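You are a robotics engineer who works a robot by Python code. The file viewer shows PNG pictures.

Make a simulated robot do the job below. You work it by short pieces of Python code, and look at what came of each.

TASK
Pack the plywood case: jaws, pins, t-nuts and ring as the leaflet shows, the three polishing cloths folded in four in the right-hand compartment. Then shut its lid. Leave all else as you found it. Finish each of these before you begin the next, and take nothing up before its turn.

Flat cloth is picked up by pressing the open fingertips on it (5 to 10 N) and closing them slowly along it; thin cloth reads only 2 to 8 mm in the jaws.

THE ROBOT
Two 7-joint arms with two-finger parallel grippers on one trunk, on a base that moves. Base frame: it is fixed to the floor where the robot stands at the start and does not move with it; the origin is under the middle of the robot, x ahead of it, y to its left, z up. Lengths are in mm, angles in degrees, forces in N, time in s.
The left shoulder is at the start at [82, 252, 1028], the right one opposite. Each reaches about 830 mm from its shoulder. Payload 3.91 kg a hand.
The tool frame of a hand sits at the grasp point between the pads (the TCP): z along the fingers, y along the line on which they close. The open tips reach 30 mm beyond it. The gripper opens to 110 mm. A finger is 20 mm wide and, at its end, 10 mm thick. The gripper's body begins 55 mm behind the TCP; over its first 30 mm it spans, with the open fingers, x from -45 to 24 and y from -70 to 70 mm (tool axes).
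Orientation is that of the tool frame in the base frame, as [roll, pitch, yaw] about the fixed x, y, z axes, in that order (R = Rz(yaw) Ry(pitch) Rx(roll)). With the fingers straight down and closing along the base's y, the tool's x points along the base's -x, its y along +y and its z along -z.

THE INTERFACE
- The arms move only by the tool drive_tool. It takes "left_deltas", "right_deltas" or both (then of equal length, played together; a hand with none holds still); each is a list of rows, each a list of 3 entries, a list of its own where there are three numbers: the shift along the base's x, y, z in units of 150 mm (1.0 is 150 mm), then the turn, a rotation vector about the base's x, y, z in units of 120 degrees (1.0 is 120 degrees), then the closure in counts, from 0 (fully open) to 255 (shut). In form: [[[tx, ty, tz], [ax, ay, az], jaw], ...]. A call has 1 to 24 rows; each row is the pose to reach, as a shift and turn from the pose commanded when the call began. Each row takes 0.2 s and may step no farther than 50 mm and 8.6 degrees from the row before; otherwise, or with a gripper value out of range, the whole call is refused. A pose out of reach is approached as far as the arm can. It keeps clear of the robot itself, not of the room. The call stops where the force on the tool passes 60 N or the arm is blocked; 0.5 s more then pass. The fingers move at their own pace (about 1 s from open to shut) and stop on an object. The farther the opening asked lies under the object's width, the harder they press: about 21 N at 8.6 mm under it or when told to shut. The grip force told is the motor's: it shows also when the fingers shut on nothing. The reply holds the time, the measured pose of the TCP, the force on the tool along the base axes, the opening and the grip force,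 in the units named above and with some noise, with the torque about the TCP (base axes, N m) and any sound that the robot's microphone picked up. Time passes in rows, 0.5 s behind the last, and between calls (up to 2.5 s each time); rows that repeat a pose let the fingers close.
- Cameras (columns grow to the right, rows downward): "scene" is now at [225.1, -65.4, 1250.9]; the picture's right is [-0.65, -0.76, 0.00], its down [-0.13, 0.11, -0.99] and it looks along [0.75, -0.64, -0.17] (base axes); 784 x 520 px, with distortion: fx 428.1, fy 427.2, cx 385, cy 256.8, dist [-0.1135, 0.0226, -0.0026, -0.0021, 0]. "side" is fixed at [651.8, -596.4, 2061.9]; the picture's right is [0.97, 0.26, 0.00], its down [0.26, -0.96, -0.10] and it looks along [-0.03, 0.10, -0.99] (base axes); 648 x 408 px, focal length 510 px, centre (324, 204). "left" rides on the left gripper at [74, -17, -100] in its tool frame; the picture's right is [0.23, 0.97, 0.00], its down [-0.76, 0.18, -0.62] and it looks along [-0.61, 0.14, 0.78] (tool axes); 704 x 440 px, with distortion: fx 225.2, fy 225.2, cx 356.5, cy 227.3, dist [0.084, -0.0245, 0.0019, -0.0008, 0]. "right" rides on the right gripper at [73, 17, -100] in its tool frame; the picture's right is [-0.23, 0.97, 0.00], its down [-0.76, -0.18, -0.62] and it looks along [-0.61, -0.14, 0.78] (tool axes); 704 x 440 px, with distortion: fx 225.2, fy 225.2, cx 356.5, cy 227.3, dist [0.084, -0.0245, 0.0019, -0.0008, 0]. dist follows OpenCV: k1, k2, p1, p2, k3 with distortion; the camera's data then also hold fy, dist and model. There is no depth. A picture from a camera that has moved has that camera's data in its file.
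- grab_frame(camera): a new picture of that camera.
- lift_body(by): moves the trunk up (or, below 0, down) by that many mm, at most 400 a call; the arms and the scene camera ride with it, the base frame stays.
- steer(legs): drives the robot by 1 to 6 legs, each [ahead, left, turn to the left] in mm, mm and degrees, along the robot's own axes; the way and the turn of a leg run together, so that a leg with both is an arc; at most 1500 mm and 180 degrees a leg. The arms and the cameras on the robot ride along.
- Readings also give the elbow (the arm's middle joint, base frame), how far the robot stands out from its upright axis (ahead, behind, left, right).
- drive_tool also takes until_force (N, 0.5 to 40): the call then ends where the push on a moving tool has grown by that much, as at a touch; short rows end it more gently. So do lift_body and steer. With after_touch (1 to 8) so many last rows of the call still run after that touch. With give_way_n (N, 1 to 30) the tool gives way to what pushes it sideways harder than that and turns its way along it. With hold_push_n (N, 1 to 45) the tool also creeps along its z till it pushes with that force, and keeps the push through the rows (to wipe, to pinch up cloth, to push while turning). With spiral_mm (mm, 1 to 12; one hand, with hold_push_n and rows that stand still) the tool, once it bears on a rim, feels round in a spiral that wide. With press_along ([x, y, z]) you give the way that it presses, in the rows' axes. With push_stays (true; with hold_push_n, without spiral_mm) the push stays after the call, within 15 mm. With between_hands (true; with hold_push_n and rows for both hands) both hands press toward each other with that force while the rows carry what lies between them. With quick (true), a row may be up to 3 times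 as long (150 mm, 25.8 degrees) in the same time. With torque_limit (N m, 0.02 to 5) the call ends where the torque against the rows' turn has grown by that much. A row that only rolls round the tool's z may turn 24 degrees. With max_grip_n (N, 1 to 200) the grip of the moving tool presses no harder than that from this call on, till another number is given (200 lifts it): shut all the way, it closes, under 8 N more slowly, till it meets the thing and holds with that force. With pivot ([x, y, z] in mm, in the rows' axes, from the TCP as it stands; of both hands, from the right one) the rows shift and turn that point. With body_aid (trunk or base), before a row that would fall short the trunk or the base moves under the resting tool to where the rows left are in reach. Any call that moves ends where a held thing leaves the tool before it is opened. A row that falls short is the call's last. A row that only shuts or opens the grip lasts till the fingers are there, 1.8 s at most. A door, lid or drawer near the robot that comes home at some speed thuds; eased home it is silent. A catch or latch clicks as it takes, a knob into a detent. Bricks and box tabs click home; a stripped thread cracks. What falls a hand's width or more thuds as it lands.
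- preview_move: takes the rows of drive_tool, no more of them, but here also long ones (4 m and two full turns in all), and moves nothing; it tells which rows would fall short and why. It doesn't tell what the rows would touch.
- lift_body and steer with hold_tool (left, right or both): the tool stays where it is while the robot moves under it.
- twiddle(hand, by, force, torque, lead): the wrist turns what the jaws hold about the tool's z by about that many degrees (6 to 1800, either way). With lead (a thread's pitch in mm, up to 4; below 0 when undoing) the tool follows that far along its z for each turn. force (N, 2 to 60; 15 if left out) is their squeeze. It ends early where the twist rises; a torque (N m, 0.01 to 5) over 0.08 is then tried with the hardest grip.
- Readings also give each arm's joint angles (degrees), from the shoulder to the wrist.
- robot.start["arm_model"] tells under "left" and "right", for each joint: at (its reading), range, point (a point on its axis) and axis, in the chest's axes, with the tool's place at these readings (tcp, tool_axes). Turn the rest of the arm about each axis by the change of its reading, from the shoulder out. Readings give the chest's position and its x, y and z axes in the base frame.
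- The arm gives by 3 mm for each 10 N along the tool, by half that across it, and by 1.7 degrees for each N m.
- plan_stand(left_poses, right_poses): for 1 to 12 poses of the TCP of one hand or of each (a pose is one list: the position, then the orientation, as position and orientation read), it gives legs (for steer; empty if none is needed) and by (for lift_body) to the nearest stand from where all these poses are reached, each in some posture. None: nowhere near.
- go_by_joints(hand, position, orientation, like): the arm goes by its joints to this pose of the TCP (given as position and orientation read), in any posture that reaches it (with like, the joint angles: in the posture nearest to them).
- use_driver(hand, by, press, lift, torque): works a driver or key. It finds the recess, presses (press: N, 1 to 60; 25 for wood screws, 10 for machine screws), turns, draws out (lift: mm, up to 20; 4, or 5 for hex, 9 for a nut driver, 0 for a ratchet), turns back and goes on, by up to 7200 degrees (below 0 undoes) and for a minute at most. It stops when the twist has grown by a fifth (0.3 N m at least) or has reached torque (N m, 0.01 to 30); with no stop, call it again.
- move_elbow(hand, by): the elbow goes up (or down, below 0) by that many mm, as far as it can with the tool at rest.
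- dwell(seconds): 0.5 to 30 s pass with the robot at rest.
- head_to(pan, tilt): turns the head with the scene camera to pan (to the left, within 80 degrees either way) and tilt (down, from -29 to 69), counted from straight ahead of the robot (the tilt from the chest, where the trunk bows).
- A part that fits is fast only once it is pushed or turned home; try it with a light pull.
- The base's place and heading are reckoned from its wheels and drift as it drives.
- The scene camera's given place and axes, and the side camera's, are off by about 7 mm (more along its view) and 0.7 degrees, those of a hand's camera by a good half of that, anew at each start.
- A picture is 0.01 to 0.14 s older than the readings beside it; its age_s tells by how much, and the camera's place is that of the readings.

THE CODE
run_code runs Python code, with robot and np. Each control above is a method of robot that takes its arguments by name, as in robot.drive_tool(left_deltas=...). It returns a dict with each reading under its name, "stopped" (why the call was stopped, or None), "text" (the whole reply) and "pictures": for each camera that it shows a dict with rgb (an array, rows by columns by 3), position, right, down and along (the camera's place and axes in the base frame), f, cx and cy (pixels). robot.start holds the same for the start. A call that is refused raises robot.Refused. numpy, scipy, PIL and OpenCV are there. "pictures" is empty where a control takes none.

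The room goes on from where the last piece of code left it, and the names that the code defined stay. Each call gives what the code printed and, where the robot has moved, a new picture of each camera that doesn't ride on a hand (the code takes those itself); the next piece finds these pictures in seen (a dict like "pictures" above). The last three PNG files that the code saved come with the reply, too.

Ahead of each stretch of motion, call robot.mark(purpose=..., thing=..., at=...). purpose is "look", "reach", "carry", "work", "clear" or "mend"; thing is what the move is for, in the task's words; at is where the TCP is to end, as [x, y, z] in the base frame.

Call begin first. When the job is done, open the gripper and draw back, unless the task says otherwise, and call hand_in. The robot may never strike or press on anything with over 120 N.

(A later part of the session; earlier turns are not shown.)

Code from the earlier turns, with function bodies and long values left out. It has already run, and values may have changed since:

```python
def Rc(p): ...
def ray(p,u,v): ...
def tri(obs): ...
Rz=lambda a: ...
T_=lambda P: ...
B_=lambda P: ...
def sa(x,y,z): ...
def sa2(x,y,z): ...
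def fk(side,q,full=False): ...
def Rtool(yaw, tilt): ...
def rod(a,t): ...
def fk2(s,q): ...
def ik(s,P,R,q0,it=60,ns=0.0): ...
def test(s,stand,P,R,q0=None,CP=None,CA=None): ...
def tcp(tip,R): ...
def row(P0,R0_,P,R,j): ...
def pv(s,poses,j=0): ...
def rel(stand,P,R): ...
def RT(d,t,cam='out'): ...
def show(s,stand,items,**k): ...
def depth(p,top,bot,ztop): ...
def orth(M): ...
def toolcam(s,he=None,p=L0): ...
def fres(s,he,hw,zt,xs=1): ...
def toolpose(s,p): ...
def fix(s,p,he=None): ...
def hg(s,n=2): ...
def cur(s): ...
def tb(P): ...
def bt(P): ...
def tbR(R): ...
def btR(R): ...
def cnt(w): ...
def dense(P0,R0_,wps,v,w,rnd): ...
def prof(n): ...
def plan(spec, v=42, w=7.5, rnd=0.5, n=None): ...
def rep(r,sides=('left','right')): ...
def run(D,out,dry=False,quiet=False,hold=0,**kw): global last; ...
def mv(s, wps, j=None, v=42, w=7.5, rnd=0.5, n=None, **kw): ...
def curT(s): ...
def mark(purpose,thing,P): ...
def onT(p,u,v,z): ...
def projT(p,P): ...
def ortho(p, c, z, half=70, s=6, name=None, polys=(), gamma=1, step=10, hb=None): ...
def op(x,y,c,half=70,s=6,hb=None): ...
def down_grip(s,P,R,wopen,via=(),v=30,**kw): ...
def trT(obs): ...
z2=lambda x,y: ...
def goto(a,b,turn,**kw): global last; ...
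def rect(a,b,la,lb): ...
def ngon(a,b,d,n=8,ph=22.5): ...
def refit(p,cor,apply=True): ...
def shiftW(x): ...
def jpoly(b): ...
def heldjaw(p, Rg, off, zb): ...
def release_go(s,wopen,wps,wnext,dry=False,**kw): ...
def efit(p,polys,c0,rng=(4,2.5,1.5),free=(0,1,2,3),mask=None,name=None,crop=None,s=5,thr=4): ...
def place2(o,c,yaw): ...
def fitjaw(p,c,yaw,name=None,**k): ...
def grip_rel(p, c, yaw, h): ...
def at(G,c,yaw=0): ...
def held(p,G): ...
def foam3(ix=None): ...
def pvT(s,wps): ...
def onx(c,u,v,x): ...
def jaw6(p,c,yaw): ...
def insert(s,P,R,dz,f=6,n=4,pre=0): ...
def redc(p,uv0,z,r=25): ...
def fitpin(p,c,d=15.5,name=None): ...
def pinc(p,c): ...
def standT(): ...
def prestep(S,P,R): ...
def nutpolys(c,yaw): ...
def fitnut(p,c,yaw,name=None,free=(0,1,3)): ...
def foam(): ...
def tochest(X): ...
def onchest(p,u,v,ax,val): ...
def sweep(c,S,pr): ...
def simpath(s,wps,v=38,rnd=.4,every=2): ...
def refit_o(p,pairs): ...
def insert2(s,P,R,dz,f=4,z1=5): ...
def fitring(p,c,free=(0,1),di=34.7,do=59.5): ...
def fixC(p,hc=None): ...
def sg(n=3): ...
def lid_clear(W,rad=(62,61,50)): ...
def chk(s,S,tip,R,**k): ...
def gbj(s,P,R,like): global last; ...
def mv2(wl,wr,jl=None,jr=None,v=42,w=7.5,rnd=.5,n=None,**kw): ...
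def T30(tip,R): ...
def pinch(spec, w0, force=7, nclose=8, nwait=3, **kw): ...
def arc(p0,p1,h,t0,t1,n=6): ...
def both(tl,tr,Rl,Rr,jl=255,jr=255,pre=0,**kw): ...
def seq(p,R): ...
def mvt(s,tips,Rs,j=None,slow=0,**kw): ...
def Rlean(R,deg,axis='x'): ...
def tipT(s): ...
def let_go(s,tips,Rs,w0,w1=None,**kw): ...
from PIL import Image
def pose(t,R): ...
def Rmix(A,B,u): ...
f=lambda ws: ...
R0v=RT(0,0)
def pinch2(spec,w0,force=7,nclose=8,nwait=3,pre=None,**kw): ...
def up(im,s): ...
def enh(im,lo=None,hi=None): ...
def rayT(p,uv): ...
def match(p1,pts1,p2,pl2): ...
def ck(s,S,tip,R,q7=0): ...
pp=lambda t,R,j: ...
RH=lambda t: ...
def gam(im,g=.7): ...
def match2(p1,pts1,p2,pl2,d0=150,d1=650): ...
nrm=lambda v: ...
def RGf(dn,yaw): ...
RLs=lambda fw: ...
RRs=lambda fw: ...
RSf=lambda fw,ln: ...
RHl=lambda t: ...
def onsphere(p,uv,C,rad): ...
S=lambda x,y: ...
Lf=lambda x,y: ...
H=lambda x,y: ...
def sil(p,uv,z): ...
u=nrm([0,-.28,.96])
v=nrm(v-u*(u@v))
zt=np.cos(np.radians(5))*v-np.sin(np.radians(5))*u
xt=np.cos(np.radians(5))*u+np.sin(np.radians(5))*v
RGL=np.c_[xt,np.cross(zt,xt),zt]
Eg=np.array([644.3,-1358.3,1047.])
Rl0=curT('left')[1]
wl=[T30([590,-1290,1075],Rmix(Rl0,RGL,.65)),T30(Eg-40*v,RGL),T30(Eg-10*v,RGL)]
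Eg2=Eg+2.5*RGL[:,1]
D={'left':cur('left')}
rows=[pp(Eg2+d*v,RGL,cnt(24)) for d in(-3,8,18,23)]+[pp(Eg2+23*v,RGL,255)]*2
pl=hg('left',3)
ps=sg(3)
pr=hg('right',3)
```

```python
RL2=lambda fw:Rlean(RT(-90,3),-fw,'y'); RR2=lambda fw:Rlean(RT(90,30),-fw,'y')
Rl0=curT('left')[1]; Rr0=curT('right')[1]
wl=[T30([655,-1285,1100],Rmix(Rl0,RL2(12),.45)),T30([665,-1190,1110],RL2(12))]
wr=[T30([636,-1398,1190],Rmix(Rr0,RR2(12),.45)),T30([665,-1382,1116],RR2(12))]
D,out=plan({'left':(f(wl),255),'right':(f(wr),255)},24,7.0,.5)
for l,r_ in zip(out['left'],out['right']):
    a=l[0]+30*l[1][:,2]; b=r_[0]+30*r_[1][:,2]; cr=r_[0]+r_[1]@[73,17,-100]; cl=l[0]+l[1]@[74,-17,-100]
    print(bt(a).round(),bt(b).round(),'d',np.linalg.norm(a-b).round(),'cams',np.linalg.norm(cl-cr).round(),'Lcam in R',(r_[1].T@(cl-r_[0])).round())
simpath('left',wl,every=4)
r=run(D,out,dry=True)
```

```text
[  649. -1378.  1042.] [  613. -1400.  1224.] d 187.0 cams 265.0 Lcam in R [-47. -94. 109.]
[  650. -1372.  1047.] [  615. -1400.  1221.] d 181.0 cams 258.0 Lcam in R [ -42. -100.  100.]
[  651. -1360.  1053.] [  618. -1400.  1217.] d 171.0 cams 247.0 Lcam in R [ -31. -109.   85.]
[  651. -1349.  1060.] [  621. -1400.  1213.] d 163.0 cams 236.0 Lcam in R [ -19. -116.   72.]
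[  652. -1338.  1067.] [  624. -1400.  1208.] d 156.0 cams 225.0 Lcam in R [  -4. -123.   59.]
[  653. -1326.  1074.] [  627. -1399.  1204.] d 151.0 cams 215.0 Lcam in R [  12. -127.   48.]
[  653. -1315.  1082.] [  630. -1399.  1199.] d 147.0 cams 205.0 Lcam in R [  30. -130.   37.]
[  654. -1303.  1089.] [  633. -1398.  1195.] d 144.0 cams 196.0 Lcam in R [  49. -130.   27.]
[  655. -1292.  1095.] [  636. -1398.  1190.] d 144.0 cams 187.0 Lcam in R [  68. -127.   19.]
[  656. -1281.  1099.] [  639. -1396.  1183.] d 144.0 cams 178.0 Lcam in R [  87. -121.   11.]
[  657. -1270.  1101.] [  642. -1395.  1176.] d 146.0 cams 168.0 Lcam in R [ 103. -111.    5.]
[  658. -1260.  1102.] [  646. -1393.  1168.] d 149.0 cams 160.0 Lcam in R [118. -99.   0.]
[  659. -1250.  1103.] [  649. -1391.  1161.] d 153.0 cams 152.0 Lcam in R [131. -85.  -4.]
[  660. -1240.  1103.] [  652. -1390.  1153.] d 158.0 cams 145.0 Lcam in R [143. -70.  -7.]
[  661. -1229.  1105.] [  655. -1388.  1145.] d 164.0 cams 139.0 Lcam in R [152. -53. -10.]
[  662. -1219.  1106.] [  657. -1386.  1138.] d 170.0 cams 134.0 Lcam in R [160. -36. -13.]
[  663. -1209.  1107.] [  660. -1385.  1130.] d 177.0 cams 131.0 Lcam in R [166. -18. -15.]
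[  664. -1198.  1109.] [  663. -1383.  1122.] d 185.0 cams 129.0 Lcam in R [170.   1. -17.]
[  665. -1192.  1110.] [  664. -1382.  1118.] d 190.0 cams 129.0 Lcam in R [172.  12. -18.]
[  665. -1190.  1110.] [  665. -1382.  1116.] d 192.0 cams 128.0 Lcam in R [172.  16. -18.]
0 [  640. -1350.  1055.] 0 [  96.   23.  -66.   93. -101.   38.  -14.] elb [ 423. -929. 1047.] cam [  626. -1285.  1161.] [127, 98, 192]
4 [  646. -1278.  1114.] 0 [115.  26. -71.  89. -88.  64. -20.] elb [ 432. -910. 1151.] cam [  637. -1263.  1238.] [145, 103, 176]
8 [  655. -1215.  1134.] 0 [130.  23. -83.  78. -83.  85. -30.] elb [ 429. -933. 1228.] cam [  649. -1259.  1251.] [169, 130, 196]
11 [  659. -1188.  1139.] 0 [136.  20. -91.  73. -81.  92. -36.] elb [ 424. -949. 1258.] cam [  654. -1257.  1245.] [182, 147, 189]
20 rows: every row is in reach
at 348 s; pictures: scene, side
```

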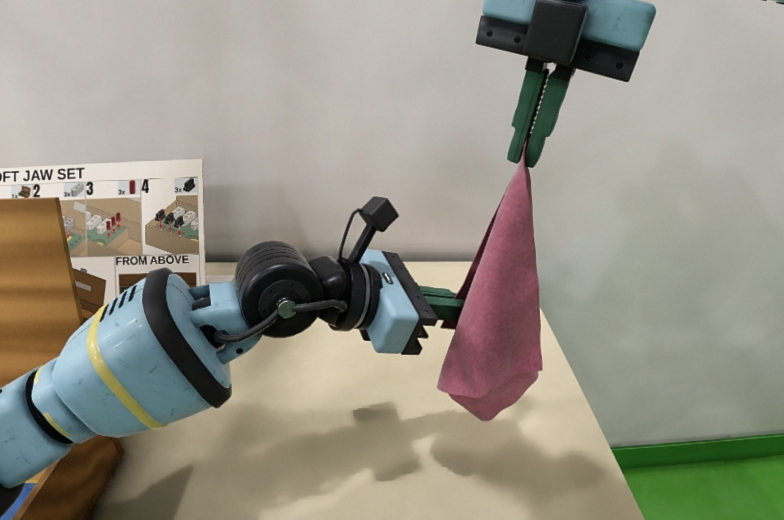

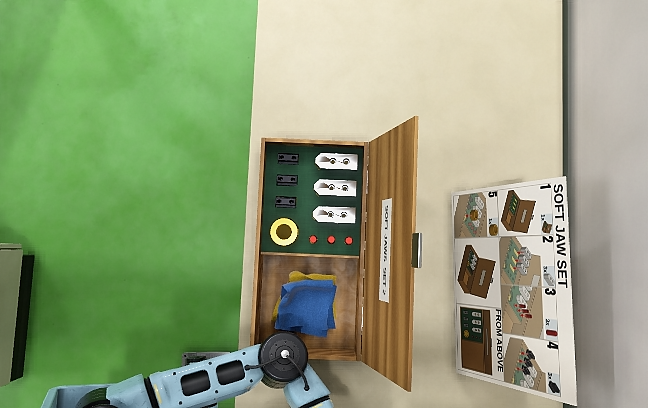

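```python
mark('work','pink polishing cloth',wl[-1][0])
r=run(D,out)
pl=hg('left',1); ps=sg(1); pr=hg('right',1)
Image.fromarray(enh(gam(up(ps['rgb'][140:480,200:600],3)))).save('s.png')
Image.fromarray(np.vstack([pl['rgb'],pr['rgb']]).astype(np.uint8)).save('h.png')
```

```text
t 351.9 stopped None []
  left T [  658.4 -1187.2  1139.5] F [-0.2, -0.3, -0.7] M [0.0, -0.03, 0.04] w 2.0 g 21.0 q [128.7, 19.1, -77.5, 73.2, -91.8, 99.8, -35.4] elb [ 436. -952. 1222.]
  right T [  660.  -1397.1  1141.4] F [0.4, -0.2, 0.2] M [0.07, 0.06, 0.02] w 2.0 g 21.2 q [126.8, 31.9, -79.2, 78.0, -71.8, 78.1, -45.0] elb [  408. -1687.  1206.]
at 352 s; pictures: scene, side, s.png, h.png
```

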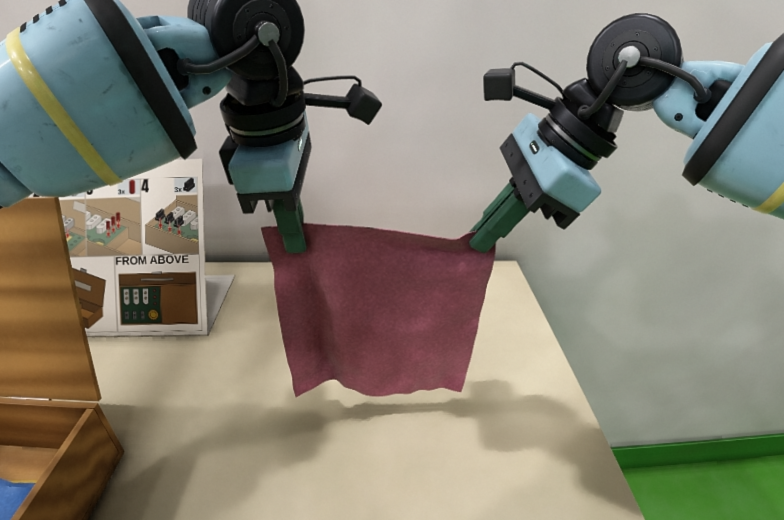

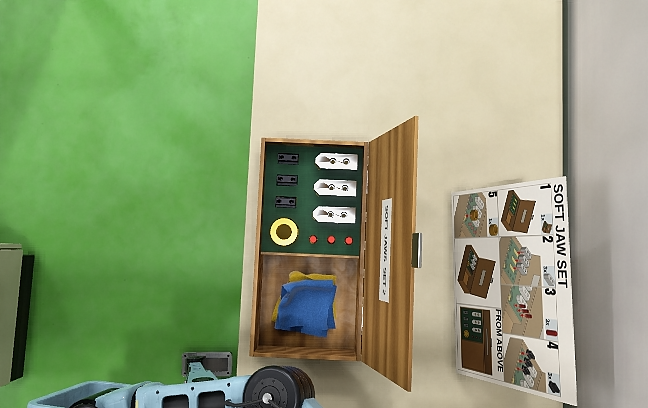

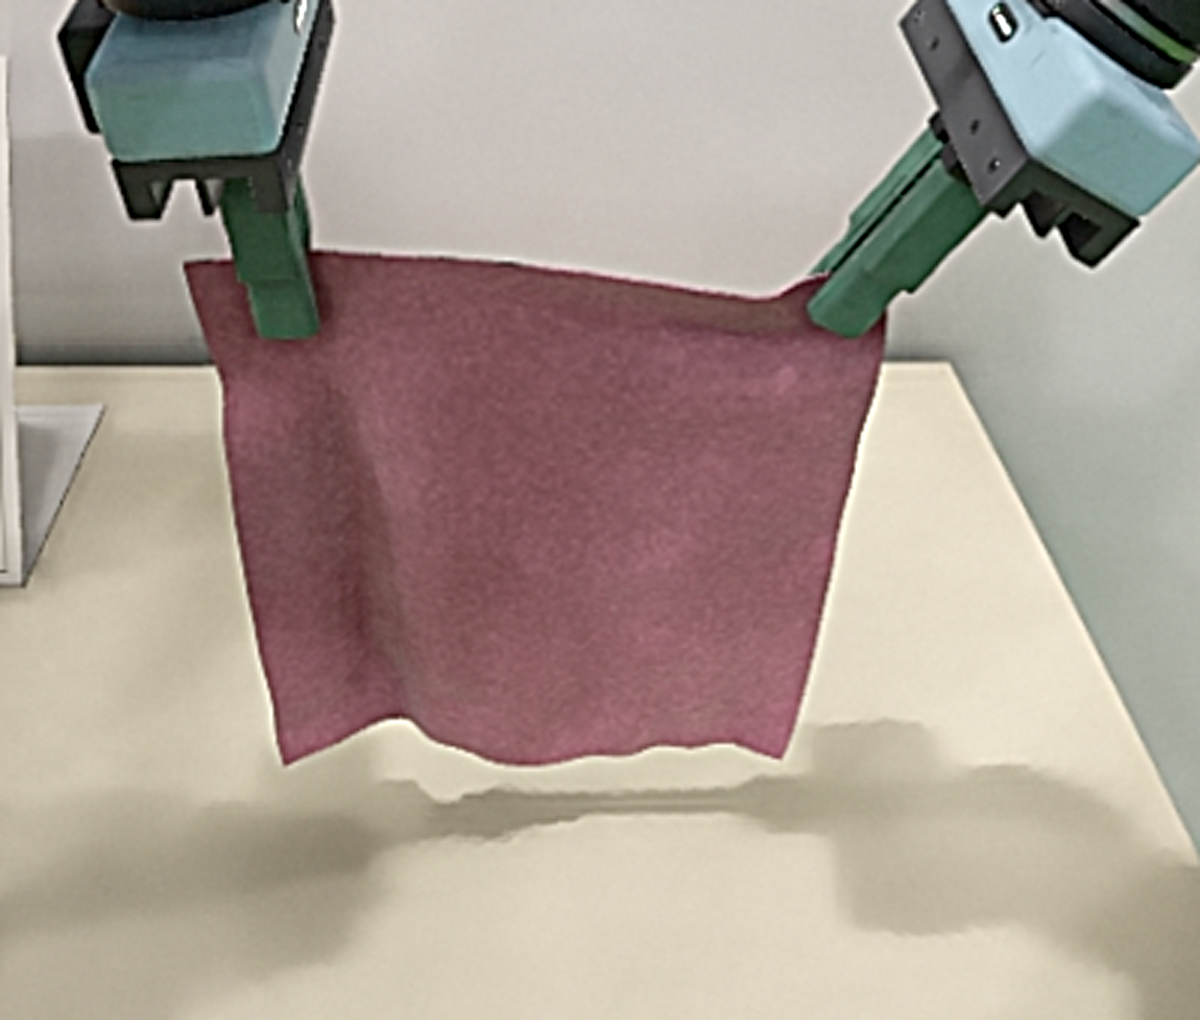

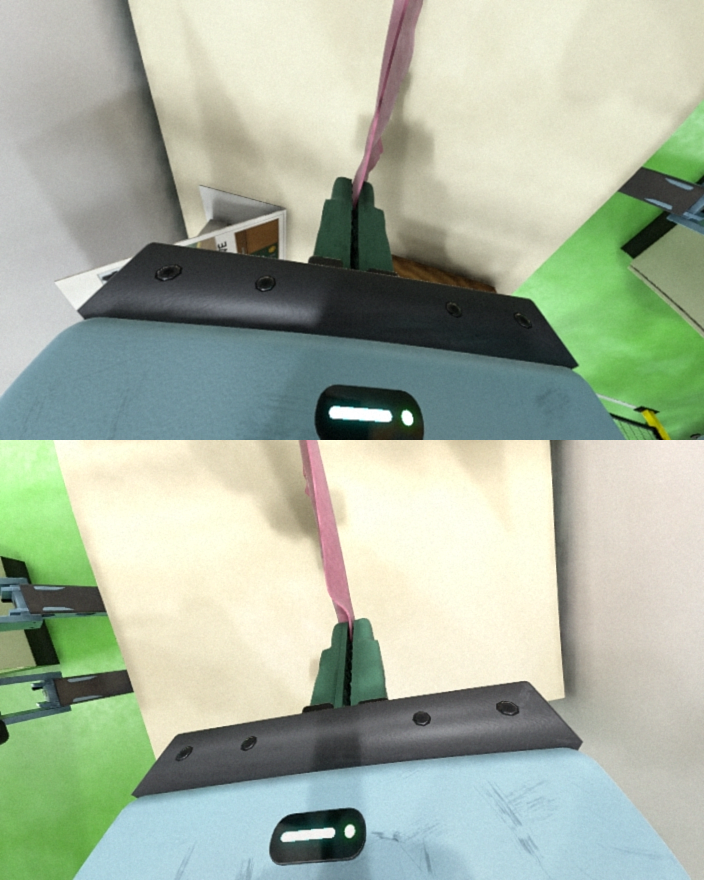

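```python
RR2=lambda fw:Rlean(RT(90,36),-fw,'y')
wl=[T30([636,-1189,1072],RL2(12)),T30([552,-1189,1000],RL2(7)),T30([480,-1189,942],RL2(0))]
wr=[T30([636,-1384,1079],RR2(12)),T30([552,-1384,1007],RR2(7)),T30([480,-1384,949],RR2(0))]
D,out=plan({'left':(f(wl),255),'right':(f(wr),255)},24,6.5,.5)
r=run(D,out,dry=True)
if 'every row is in reach' in r['text']:
    mark('work','pink polishing cloth',wl[-1][0])
    r=run(D,out)
    last=robot.head_to(pan=0,tilt=48)
    pl=hg('left',3); ps=sg(3); pr=hg('right',3)
    ortho(ps,(560,-1283),856,130,3,'o.png',step=20,hb=180)
    a=ortho(pl,(560,-1220),856,110,2.8,step=10,hb=100); b=ortho(pr,(560,-1360),856,110,2.8,step=10,hb=100)
    Image.fromarray(np.hstack([a,b])).save('o2.png')
```

```text
13 rows: every row is in reach
t 356.4 stopped None []
  left T [  480.3 -1186.9   970.5] F [0.5, -2.0, -0.7] M [-0.04, -0.03, 0.02] w 2.0 g 21.4 q [112.2, 33.0, -83.0, 116.3, -90.4, 92.7, -6.5] elb [ 415. -877. 1130.]
  right T [  479.2 -1402.3   973. ] F [-0.2, 2.0, 0.4] M [0.11, 0.02, 0.01] w 2.0 g 20.6 q [110.0, 53.8, -86.3, 122.1, -78.8, 57.9, -26.5] elb [  335. -1786.  1125.]
at 358 s; pictures: scene, side, o.png, o2.png
```

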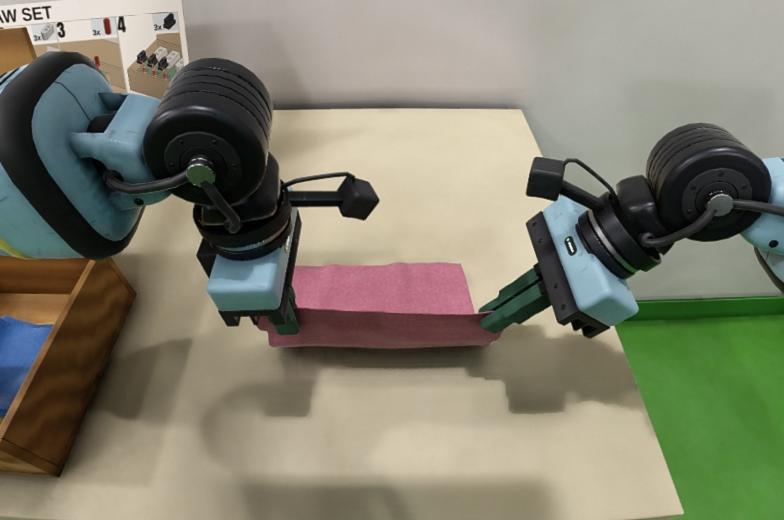

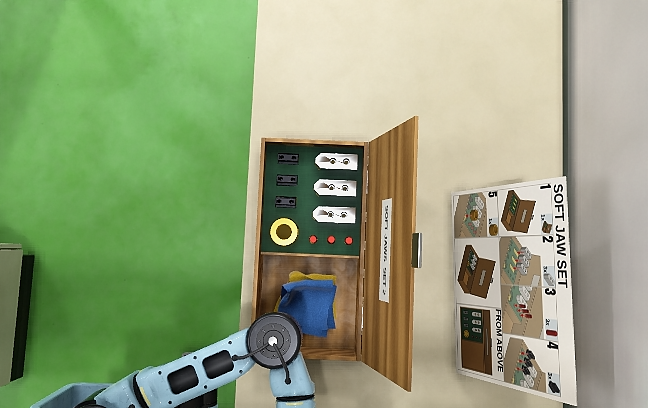

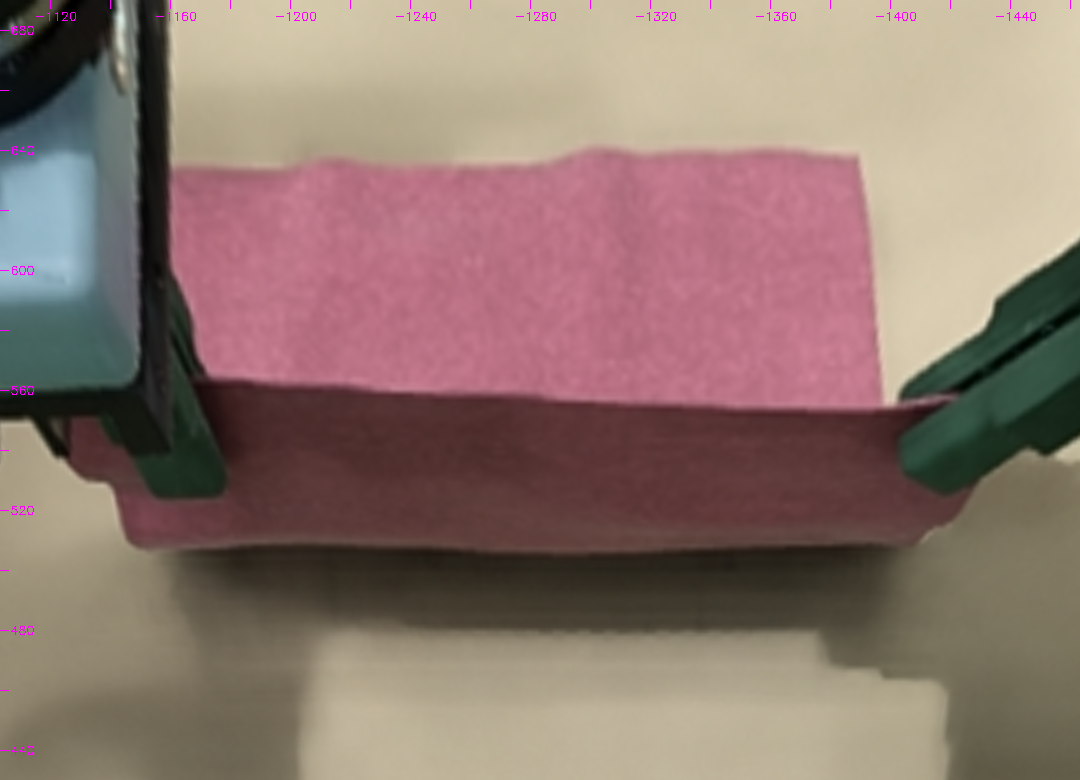

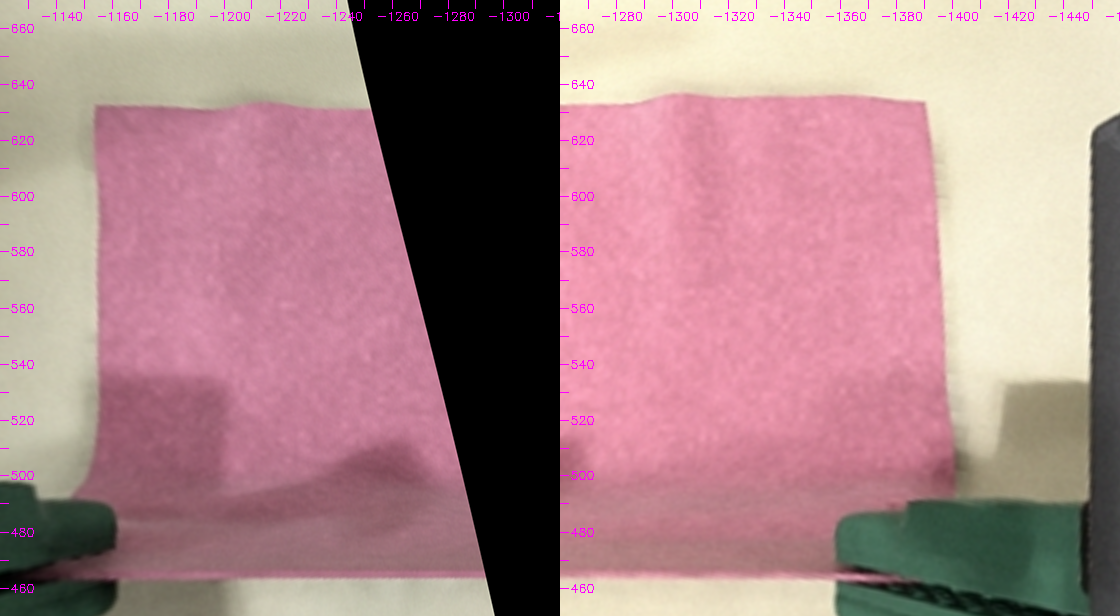

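```python
wl=[T30([516,-1188,944],RL2(0)),T30([562,-1187,922],RL2(-2)),T30([594,-1186,890],RL2(-5)),T30([601,-1185,869],RL2(-5))]
wr=[T30([519,-1381,951],RR2(0)),T30([570,-1379,927],RR2(-3)),T30([605,-1378,893],RR2(-8)),T30([613,-1377,871],RR2(-8))]
simpath('left',wl,every=3)
D,out=plan({'left':(f(wl),255),'right':(f(wr),255)},22,6.5,.5)
r=run(D,out,dry=True)
if 'every row is in reach' in r['text']:
    mark('work','pink polishing cloth',wl[-1][0])
    r=run(D,out)
    pl=hg('left',3); ps=sg(3); pr=hg('right',3)
    ortho(ps,(575,-1275),856,110,3,'o.png',step=20,hb=180)
    a=ortho(pl,(575,-1210),856,90,3,step=10,hb=90); b=ortho(pr,(575,-1350),856,90,3,step=10,hb=90)
    Image.fromarray(np.hstack([a,b])).save('o2.png')
```

```text
0 [  487. -1187.   972.] 0 [118.  33. -89. 115. -88.  88.  -8.] elb [ 417. -877. 1155.] cam [  504. -1255.  1076.] [161, 141, 216]
3 [  568. -1185.   946.] 0 [119.  28. -95.  95. -85.  84. -23.] elb [ 429. -905. 1157.] cam [  590. -1254.  1049.] [149, 103, 184]
6 [  604. -1183.   899.] 0 [114.  23. -97.  82. -85.  82. -32.] elb [ 438. -928. 1130.] cam [  630. -1252.  1001.] [134, 82, 174]
11 rows: every row is in reach
t 360.2 stopped None []
  left T [  603.6 -1183.    897.6] F [-0.2, -0.1, -0.5] M [-0.01, -0.03, 0.03] w 2.0 g 20.6 q [107.2, 23.6, -86.7, 82.0, -92.8, 88.7, -31.7] elb [ 434. -927. 1099.]
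  right T [  616.4 -1396.    895.3] F [0.1, -0.4, 0.1] M [0.07, -0.02, 0.0] w 2.0 g 20.9 q [102.9, 34.6, -85.8, 79.7, -67.6, 66.0, -51.3] elb [  400. -1701.  1082.]
at 360 s; pictures: scene, side, o.png, o2.png
```

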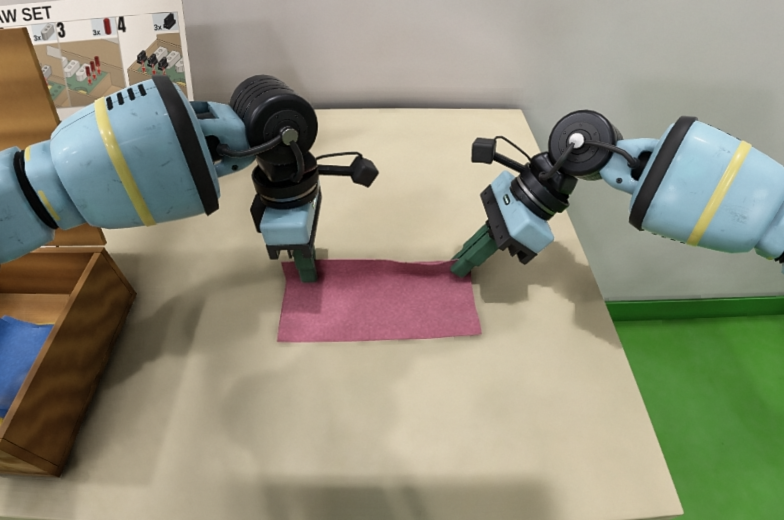

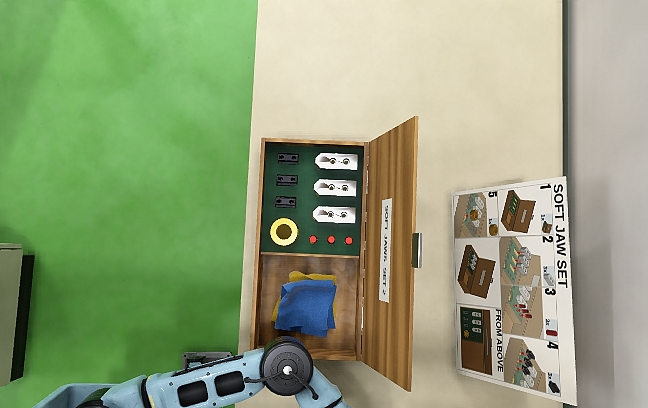

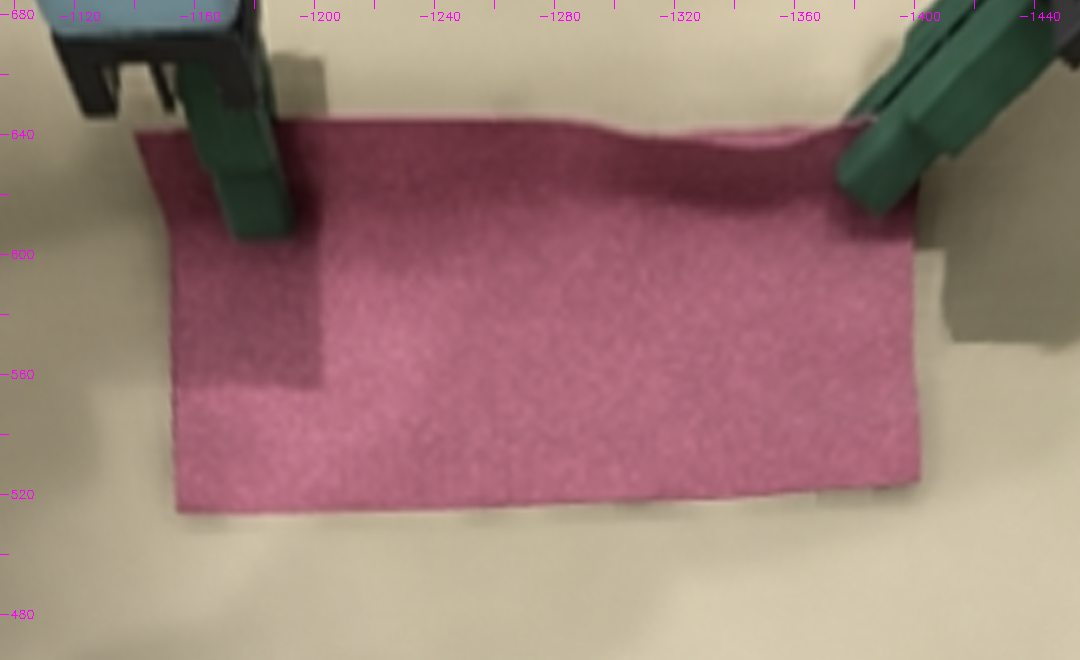

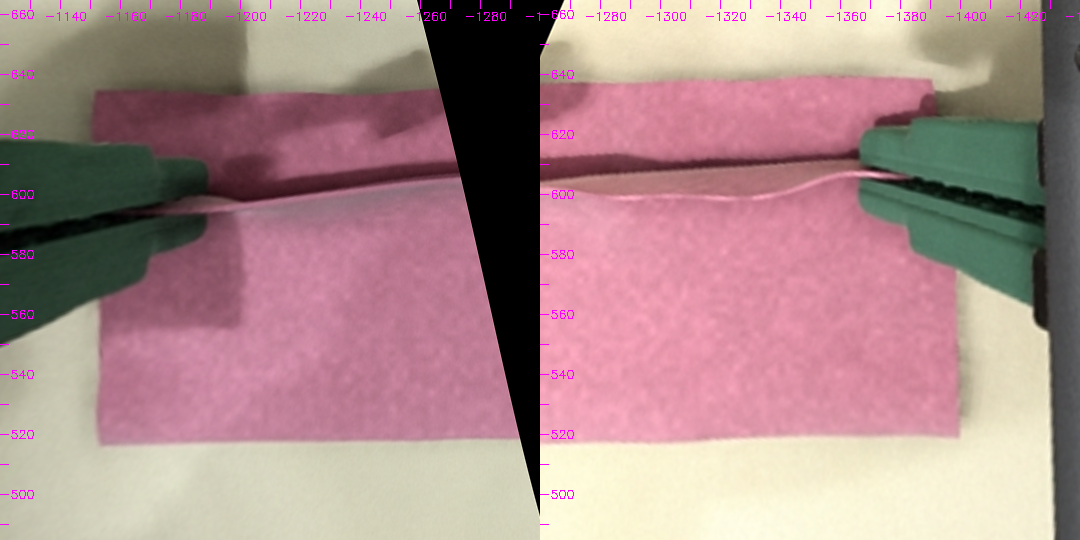

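```python
RF=RSf(-9,0); RN=Rlean(Rlean(R0v,180,'z'),-21,'y'); print(RF[:,2].round(2),RN[:,2].round(2),RN[:,0].round(2))
tl0=tipT('left')[0]; tr0=tipT('right')[0]; Rl0=curT('left')[1]; Rr0=curT('right')[1]
wl=[T30(tl0+[14,0,6],Rl0),T30(tl0+[18,-2,36],Rl0),T30([622,-1205,920],Rmix(Rl0,RF,.5)),T30([620,-1250,908],Rmix(Rl0,RF,.95)),T30([616,-1280,888],RF)]
wr=[T30(tr0+[11,0,6],Rr0),T30(tr0+[12,-10,36],Rr0),T30([575,-1380,925],Rmix(Rr0,RN,.5)),T30([536,-1320,910],Rmix(Rr0,RN,.95)),T30([540,-1280,890],RN)]
jf=lambda u:int(round(cnt(32)+(cnt(58)-cnt(32))*np.clip((u-.35)/.35,0,1)))
D,out=plan({'left':(f(wl),jf),'right':(f(wr),jf)},34,7.5,.4)
for s in out: out[s]=[(D[s][0],D[s][1],cnt(32)),(D[s][0]+[0,0,.5],D[s][1],cnt(32))]+out[s]
def hull(side,P,R):
    g=lambda xs,ys,zs:np.array([[x,y,z] for x in xs for y in ys for z in zs])
    sy=-17 if side=='left' else 17
    pts=np.vstack([g(np.linspace(-24,24,4),np.linspace(-70,70,11),np.linspace(-55,-105,4)),g(np.linspace(-47,-24,3),np.linspace(-22,22,4),np.linspace(-55,-100,4)),g(np.linspace(56,94,4),sy+np.linspace(-18,18,3),np.linspace(-82,-122,3)),
        np.array([[rr*np.cos(t),rr*np.sin(t),z] for z,rr in[(-115,40),(-135,40),(-160,50),(-190,60),(-220,55)] for t in np.linspace(0,6.28,20)])])
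    return P+pts@R.T
from scipy.spatial.distance import cdist
for l,r_ in zip(out['left'],out['right']):
    print(bt(l[0]+30*l[1][:,2]).round(),bt(r_[0]+30*r_[1][:,2]).round(),cdist(hull('left',*l[:2]),hull('right',*r_[:2])).min().round())
simpath('left',wl,every=5); simpath('right',wr,every=5)
r=run(D,out,dry=True)
```

```text
[-0.16  0.   -0.99] [ 0.36  0.   -0.93] [-0.93  0.   -0.36]
[  601. -1185.   869.] [  613. -1378.   871.] 95.0
[  601. -1185.   869.] [  613. -1378.   871.] 95.0
[  605. -1185.   872.] [  617. -1379.   875.] 96.0
[  614. -1186.   883.] [  624. -1383.   890.] 99.0
[  619. -1188.   902.] [  622. -1387.   907.] 97.0
[  620. -1190.   907.] [  614. -1386.   910.] 82.0
[  620. -1193.   909.] [  607. -1385.   912.] 72.0
[  620. -1195.   911.] [  600. -1384.   915.] 77.0
[  621. -1197.   914.] [  593. -1383.   917.] 84.0
[  621. -1200.   916.] [  587. -1382.   920.] 69.0
[  622. -1202.   918.] [  580. -1381.   923.] 69.0
[  622. -1206.   919.] [  574. -1378.   924.] 59.0
[  622. -1212.   918.] [  568. -1370.   922.] 39.0
[  621. -1219.   916.] [  562. -1361.   919.] 32.0
[  621. -1225.   914.] [  556. -1352.   917.] 20.0
[  621. -1232.   913.] [  550. -1343.   915.] 9.0
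[  620. -1239.   911.] [  544. -1334.   913.] 32.0
[  620. -1247.   909.] [  539. -1324.   910.] 39.0
[  618. -1262.   900.] [  538. -1303.   901.] 30.0
[  617. -1275.   891.] [  539. -1286.   893.] 31.0
[  616. -1280.   888.] [  540. -1280.   890.] 30.0
0 [  608. -1184.   903.] 0 [111.  23. -91.  81. -89.  86. -32.] elb [ 437. -930. 1116.] cam [  633. -1253.  1005.] [131, 81, 175]
5 [  624. -1196.   943.] 0 [119.  19. -97.  75. -81.  86. -10.] elb [ 445. -955. 1159.] cam [  679. -1254.  1040.] [135, 94, 192]
10 [  625. -1221.   946.] 0 [120.  13. -99.  69. -78.  88.  24.] elb [ 451. -985. 1164.] cam [  709. -1244.  1036.] [134, 109, 221]
15 [  621. -1274.   921.] 0 [117.   4. -99.  60. -78.  88.  54.] elb [  454. -1039.  1146.] cam [  710. -1258.  1009.] [143, 138, 275]
16 [  621. -1280.   918.] 0 [116.   3. -99.  59. -78.  88.  55.] elb [  454. -1045.  1142.] cam [  709. -1263.  1005.] [145, 141, 281]
0 [  620. -1397.   900.] 0 [102.  34. -84.  79. -68.  67. -51.] elb [  400. -1699.  1080.] cam [  654. -1396.  1021.] [698, 540, 444]
5 [  603. -1396.   942.] 0 [109.  33. -85.  86. -76.  76. -62.] elb [  408. -1695.  1114.] cam [  605. -1368.  1065.] [696, 514, 429]
10 [  567. -1375.   952.] 0 [116.  30. -92.  99. -89.  79. -74.] elb [  418. -1679.  1147.] cam [  516. -1333.  1058.] [689, 467, 391]
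15 [  531. -1325.   940.] 0 [ 121.   21. -100.  110. -105.   80.  -81.] elb [  436. -1630.  1168.] cam [  434. -1299.  1016.] [649, 414, 339]
18 [  529. -1280.   918.] 0 [ 120.   13. -103.  107. -111.   79.  -83.] elb [  447. -1581.  1163.] cam [  425. -1263.   985.] [598, 371, 294]
21 rows: every row is in reach
at 360 s; pictures: scene, side
```

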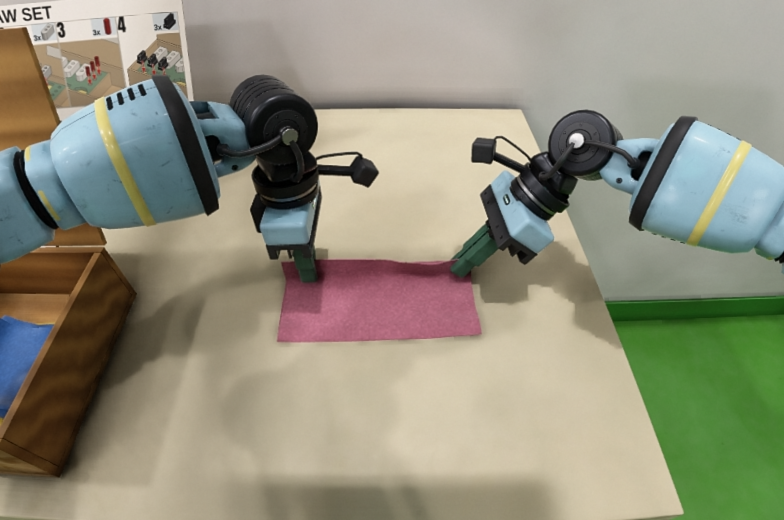

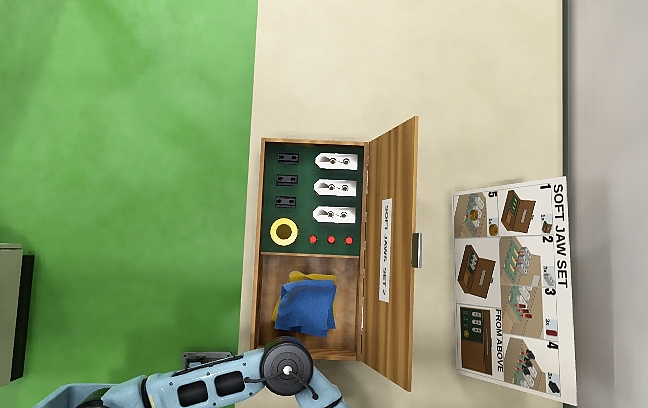

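```python
import inspect
print(tipT('left'),tipT('right'))
print(RF,RN)
def clr(out,show=True):
    d=[]
    for (Pl,Rl,_),(Pr,Rr,_) in zip(out['left'],out['right']):
        d.append(cdist(hull('left',Pl,Rl),hull('right',Pr,Rr)).min())
    if show: print(np.round(d).astype(int))
    return d
clr(out)
for (Pl,Rl,jl),(Pr,Rr,jr) in zip(out['left'],out['right']):
    print((bt(Pl)+30*btR(Rl)[:,2]).round(0),jl,(bt(Pr)+30*btR(Rr)[:,2]).round(0),jr)
```

```text
(array([  601.05304394, -1185.23217028,   868.54038004]), array([[-0.00256244, -0.99676803, -0.08029277],
       [-0.99894178,  0.00623865, -0.04556762],
       [ 0.04592126,  0.08009103, -0.99572921]])) (array([  613.25327585, -1378.10497708,   870.91051104]), array([[ 0.07774783,  0.99098774, -0.10908056],
       [ 0.8112857 ,  0.00070454,  0.58464948],
       [ 0.57945732, -0.13395072, -0.80391941]]))
[[ 0.98768834 -0.         -0.15643447]
 [-0.         -1.          0.        ]
 [-0.15643447  0.         -0.98768834]] [[-0.93358043  0.          0.35836795]
 [ 0.          1.          0.        ]
 [-0.35836795  0.         -0.93358043]]
[95 95 96 99 97 82 72 77 84 69 69 59 39 32 20  9 32 39 30 31 30]
[  601. -1185.   869.] 181 [  613. -1378.   871.] 181
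[  601. -1185.   869.] 181 [  613. -1378.   871.] 181
[  605. -1185.   872.] 181 [  617. -1379.   875.] 181
[  614. -1186.   883.] 181 [  624. -1383.   890.] 181
[  619. -1188.   902.] 181 [  622. -1387.   907.] 181
[  620. -1190.   907.] 181 [  614. -1386.   910.] 181
[  620. -1193.   909.] 181 [  607. -1385.   912.] 181
[  620. -1195.   911.] 181 [  600. -1384.   915.] 181
[  621. -1197.   914.] 181 [  593. -1383.   917.] 181
[  621. -1200.   916.] 171 [  587. -1382.   920.] 171
[  622. -1202.   918.] 160 [  580. -1381.   923.] 160
[  622. -1206.   919.] 150 [  574. -1378.   924.] 150
[  622. -1212.   918.] 140 [  568. -1370.   922.] 140
[  621. -1219.   916.] 129 [  562. -1361.   919.] 129
[  621. -1225.   914.] 121 [  556. -1352.   917.] 121
[  621. -1232.   913.] 121 [  550. -1343.   915.] 121
[  620. -1239.   911.] 121 [  544. -1334.   913.] 121
[  620. -1247.   909.] 121 [  539. -1324.   910.] 121
[  618. -1262.   900.] 121 [  538. -1303.   901.] 121
[  617. -1275.   891.] 121 [  539. -1286.   893.] 121
[  616. -1280.   888.] 121 [  540. -1280.   890.] 121
at 360 s; pictures: none, as the robot has not moved
```

```python
tl,Rl0=tipT('left'); tr_,Rr0=tipT('right')
wl=[T30(tl+[14,0,6],Rl0),T30(tl+[18,-2,36],Rl0),T30((624,-1198,918),Rmix(Rl0,RF,.6)),T30((624,-1232,914),Rmix(Rl0,RF,1.0)),T30((616,-1280,888),RF)]
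wr=[T30(tr_+[11,0,6],Rr0),T30(tr_+[12,-10,36],Rr0),T30((570,-1384,922),Rmix(Rr0,RN,.6)),T30((534,-1345,916),Rmix(Rr0,RN,1.0)),T30((540,-1280,890),RN)]
jf=lambda u:cnt(32) if u<.35 else int(round(cnt(32)+(cnt(58)-cnt(32))*min(1,(u-.35)/.3)))
D,out=plan({'left':(f(wl),jf),'right':(f(wr),jf)},v=42,w=7.8,rnd=.4)
for s in out: out[s]=[(D[s][0],D[s][1],cnt(32))]+out[s]
clr(out)
for (Pl,Rl,jl),(Pr,Rr,jr) in zip(out['left'],out['right']):
    print((bt(Pl)+30*btR(Rl)[:,2]).round(0),jl,(bt(Pr)+30*btR(Rr)[:,2]).round(0),jr)
run(D,out,dry=True)
```

```text
[95 96 99 94 80 76 88 83 77 82 67 62 57 45 37 56 62 38 32 30]
[  601. -1185.   869.] 181 [  613. -1378.   871.] 181
[  605. -1185.   873.] 181 [  617. -1379.   877.] 181
[  615. -1186.   887.] 181 [  624. -1384.   894.] 181
[  619. -1188.   904.] 181 [  620. -1388.   908.] 181
[  620. -1189.   907.] 181 [  612. -1387.   909.] 181
[  621. -1190.   909.] 181 [  605. -1387.   911.] 181
[  621. -1192.   910.] 181 [  599. -1386.   913.] 181
[  622. -1193.   912.] 181 [  592. -1386.   914.] 181
[  622. -1194.   914.] 169 [  586. -1386.   916.] 169
[  623. -1196.   915.] 157 [  579. -1385.   918.] 157
[  624. -1197.   917.] 145 [  573. -1384.   921.] 145
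[  624. -1200.   918.] 133 [  567. -1381.   921.] 133
[  624. -1206.   917.] 121 [  560. -1374.   920.] 121
[  624. -1212.   916.] 121 [  554. -1368.   919.] 121
[  624. -1218.   916.] 121 [  547. -1361.   918.] 121
[  624. -1224.   915.] 121 [  541. -1353.   917.] 121
[  624. -1233.   913.] 121 [  536. -1342.   914.] 121
[  620. -1256.   901.] 121 [  537. -1311.   902.] 121
[  617. -1274.   891.] 121 [  539. -1288.   893.] 121
[  616. -1280.   888.] 121 [  540. -1280.   890.] 121
20 rows: every row is in reach
at 360 s; pictures: scene, side
```

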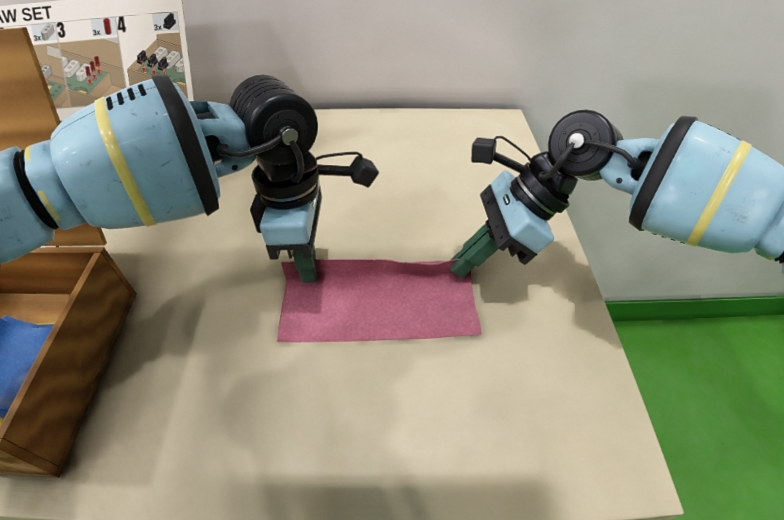

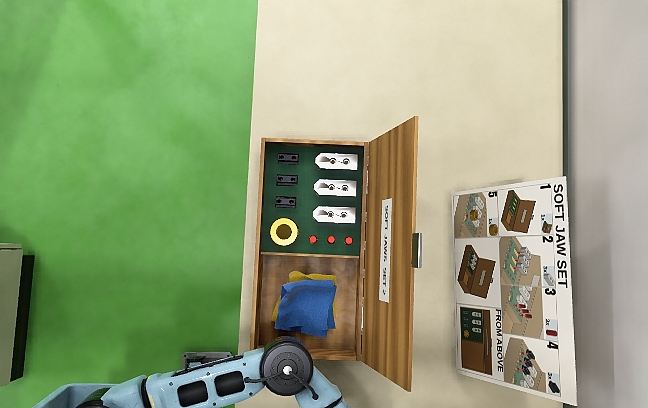

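```python
mark('reach','pink polishing cloth',(578,-1280,918))
r=run(D,out)
pl=hg('left',4); pr=hg('right',4)
Image.fromarray(np.vstack([pl['rgb'],pr['rgb']])).save('h.png')
```

```text
t 365.0 stopped None []
  left T [  621.1 -1278.7   917.5] F [0.0, 0.0, -0.5] M [-0.02, 0.02, 0.02] w 57.4 g 0.1 q [109.9, 3.6, -86.5, 59.0, -89.6, 94.3, 56.0] elb [  452. -1042.  1111.]
  right T [  529.7 -1280.    917.8] F [0.7, -0.4, -0.5] M [0.09, 0.06, 0.03] w 57.6 g 0.1 q [119.2, 12.7, -102.0, 106.3, -111.4, 80.3, -82.7] elb [  447. -1582.  1158.]
at 365 s; pictures: scene, side, h.png
```

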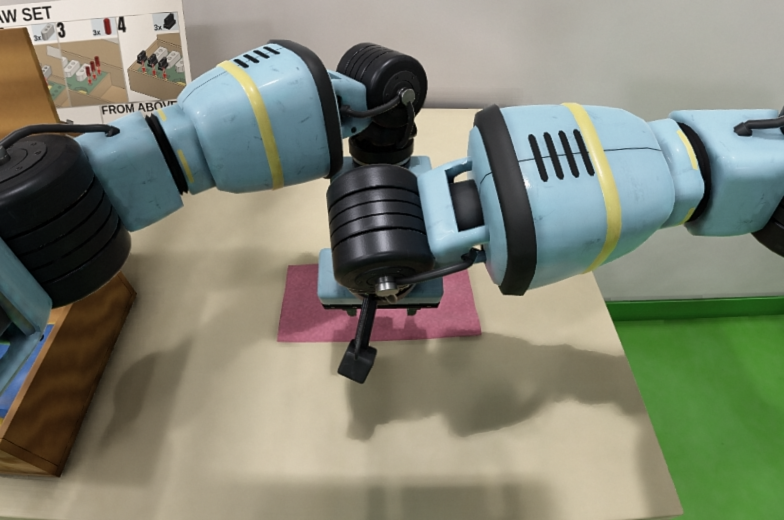

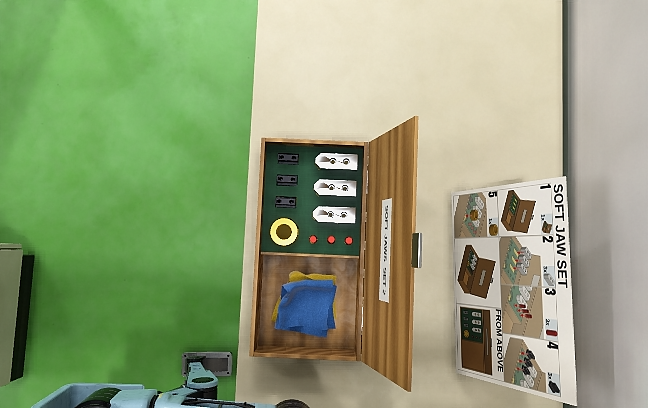

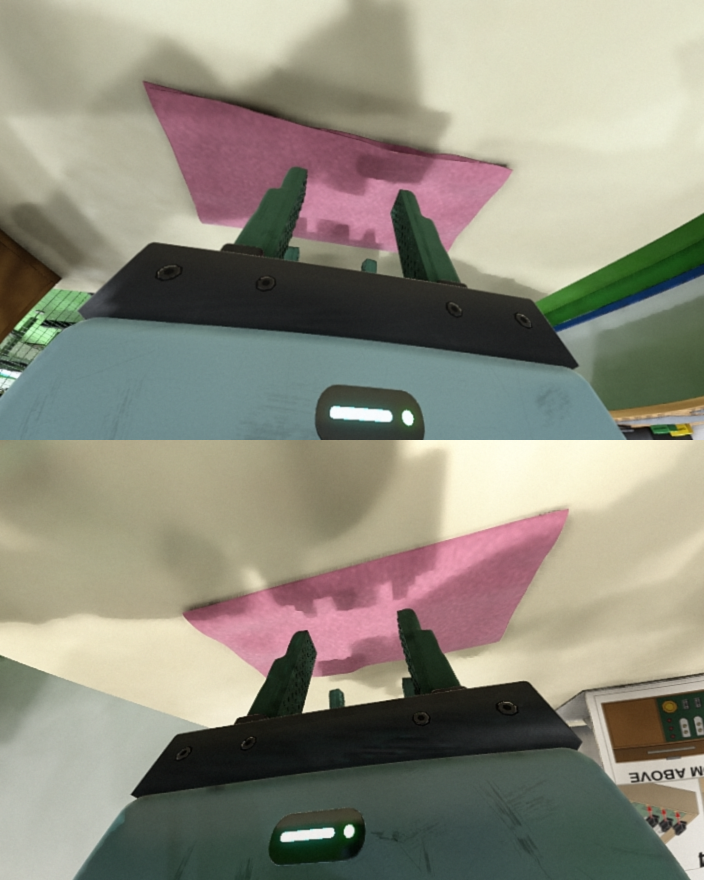

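```python
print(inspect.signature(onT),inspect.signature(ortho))
for nm,p,pts in [('L',pl,[(143,81),(512,169),(201,222),(452,248)]),('R',pr,[(183,174),(569,69),(500,199),(265,236)])]:
    print(nm,[np.round(onT(p,u,v,856),0) for u,v in pts])
a=ortho(pl,(577,-1274),856,150,2.5,'a.png',step=20)
b=ortho(pr,(577,-1274),856,150,2.5,'b.png',step=20)
```

```text
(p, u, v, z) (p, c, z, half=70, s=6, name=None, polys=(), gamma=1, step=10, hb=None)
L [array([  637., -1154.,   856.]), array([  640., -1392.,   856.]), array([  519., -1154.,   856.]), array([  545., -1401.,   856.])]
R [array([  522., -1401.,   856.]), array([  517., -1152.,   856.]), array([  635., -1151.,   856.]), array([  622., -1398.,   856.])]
at 365 s; pictures: a.png, b.png
```

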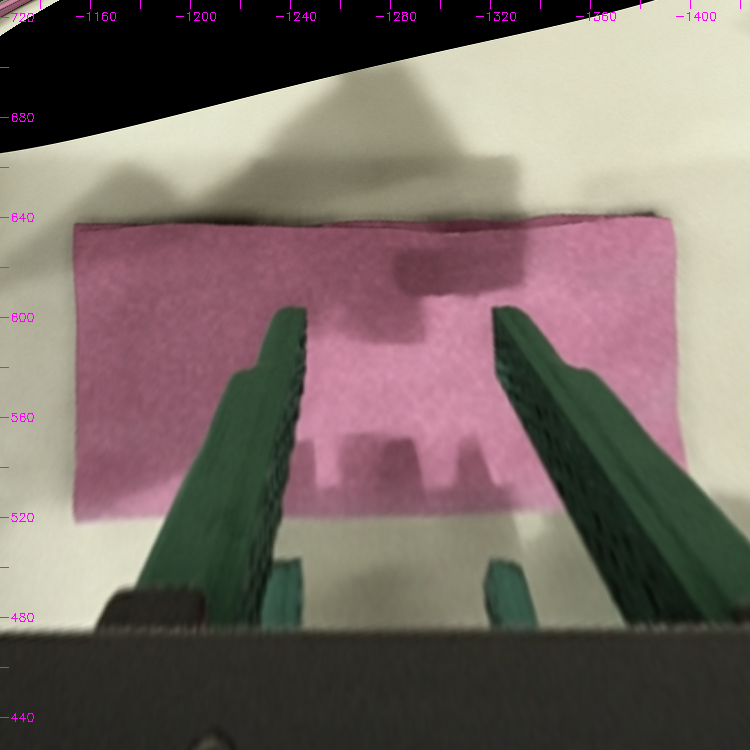

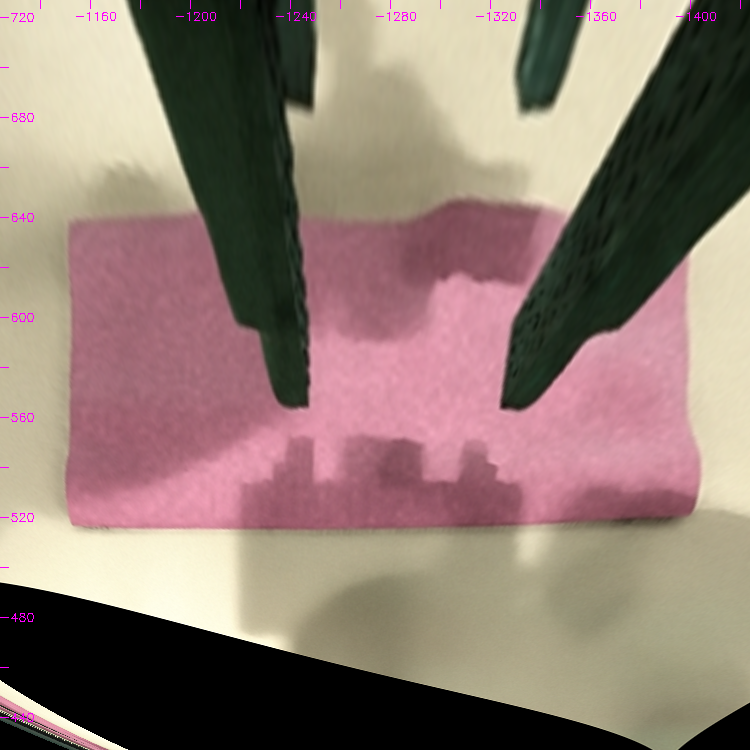

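```python
mark('work','pink polishing cloth',(578,-1280,886))
r=pinch({'left':((616,-1279,861),RF),'right':((542,-1279,863),RN)},58,force=7.5,nclose=6,nwait=2)
pl=hg('left',4); pr=hg('right',4)
Image.fromarray(np.vstack([pl['rgb'],pr['rgb']])).save('h.png')
a=ortho(pl,(577,-1274),856,150,2.5,'a.png',step=20)
b=ortho(pr,(577,-1274),856,150,2.5,'b.png',step=20)
```

```text
t 368.8 stopped None []
  left T [  618.9 -1278.6   883.5] F [-0.5, -0.6, 7.2] M [0.01, -0.03, 0.03] w 12.3 g 20.4 q [106.9, 3.6, -87.8, 58.6, -91.3, 91.1, 55.1] elb [  450. -1042.  1094.]
  right T [  533.4 -1279.5   888.2] F [0.5, -2.5, 9.5] M [0.07, 0.0, 0.03] w 4.6 g 20.9 q [116.2, 12.2, -104.1, 104.4, -115.0, 77.9, -83.0] elb [  448. -1579.  1140.]
left tip [  614.  -1279.9   854.4]
right tip [  544.2 -1278.7   860.1]
at 369 s; pictures: scene, side, h.png, a.png, b.png
```

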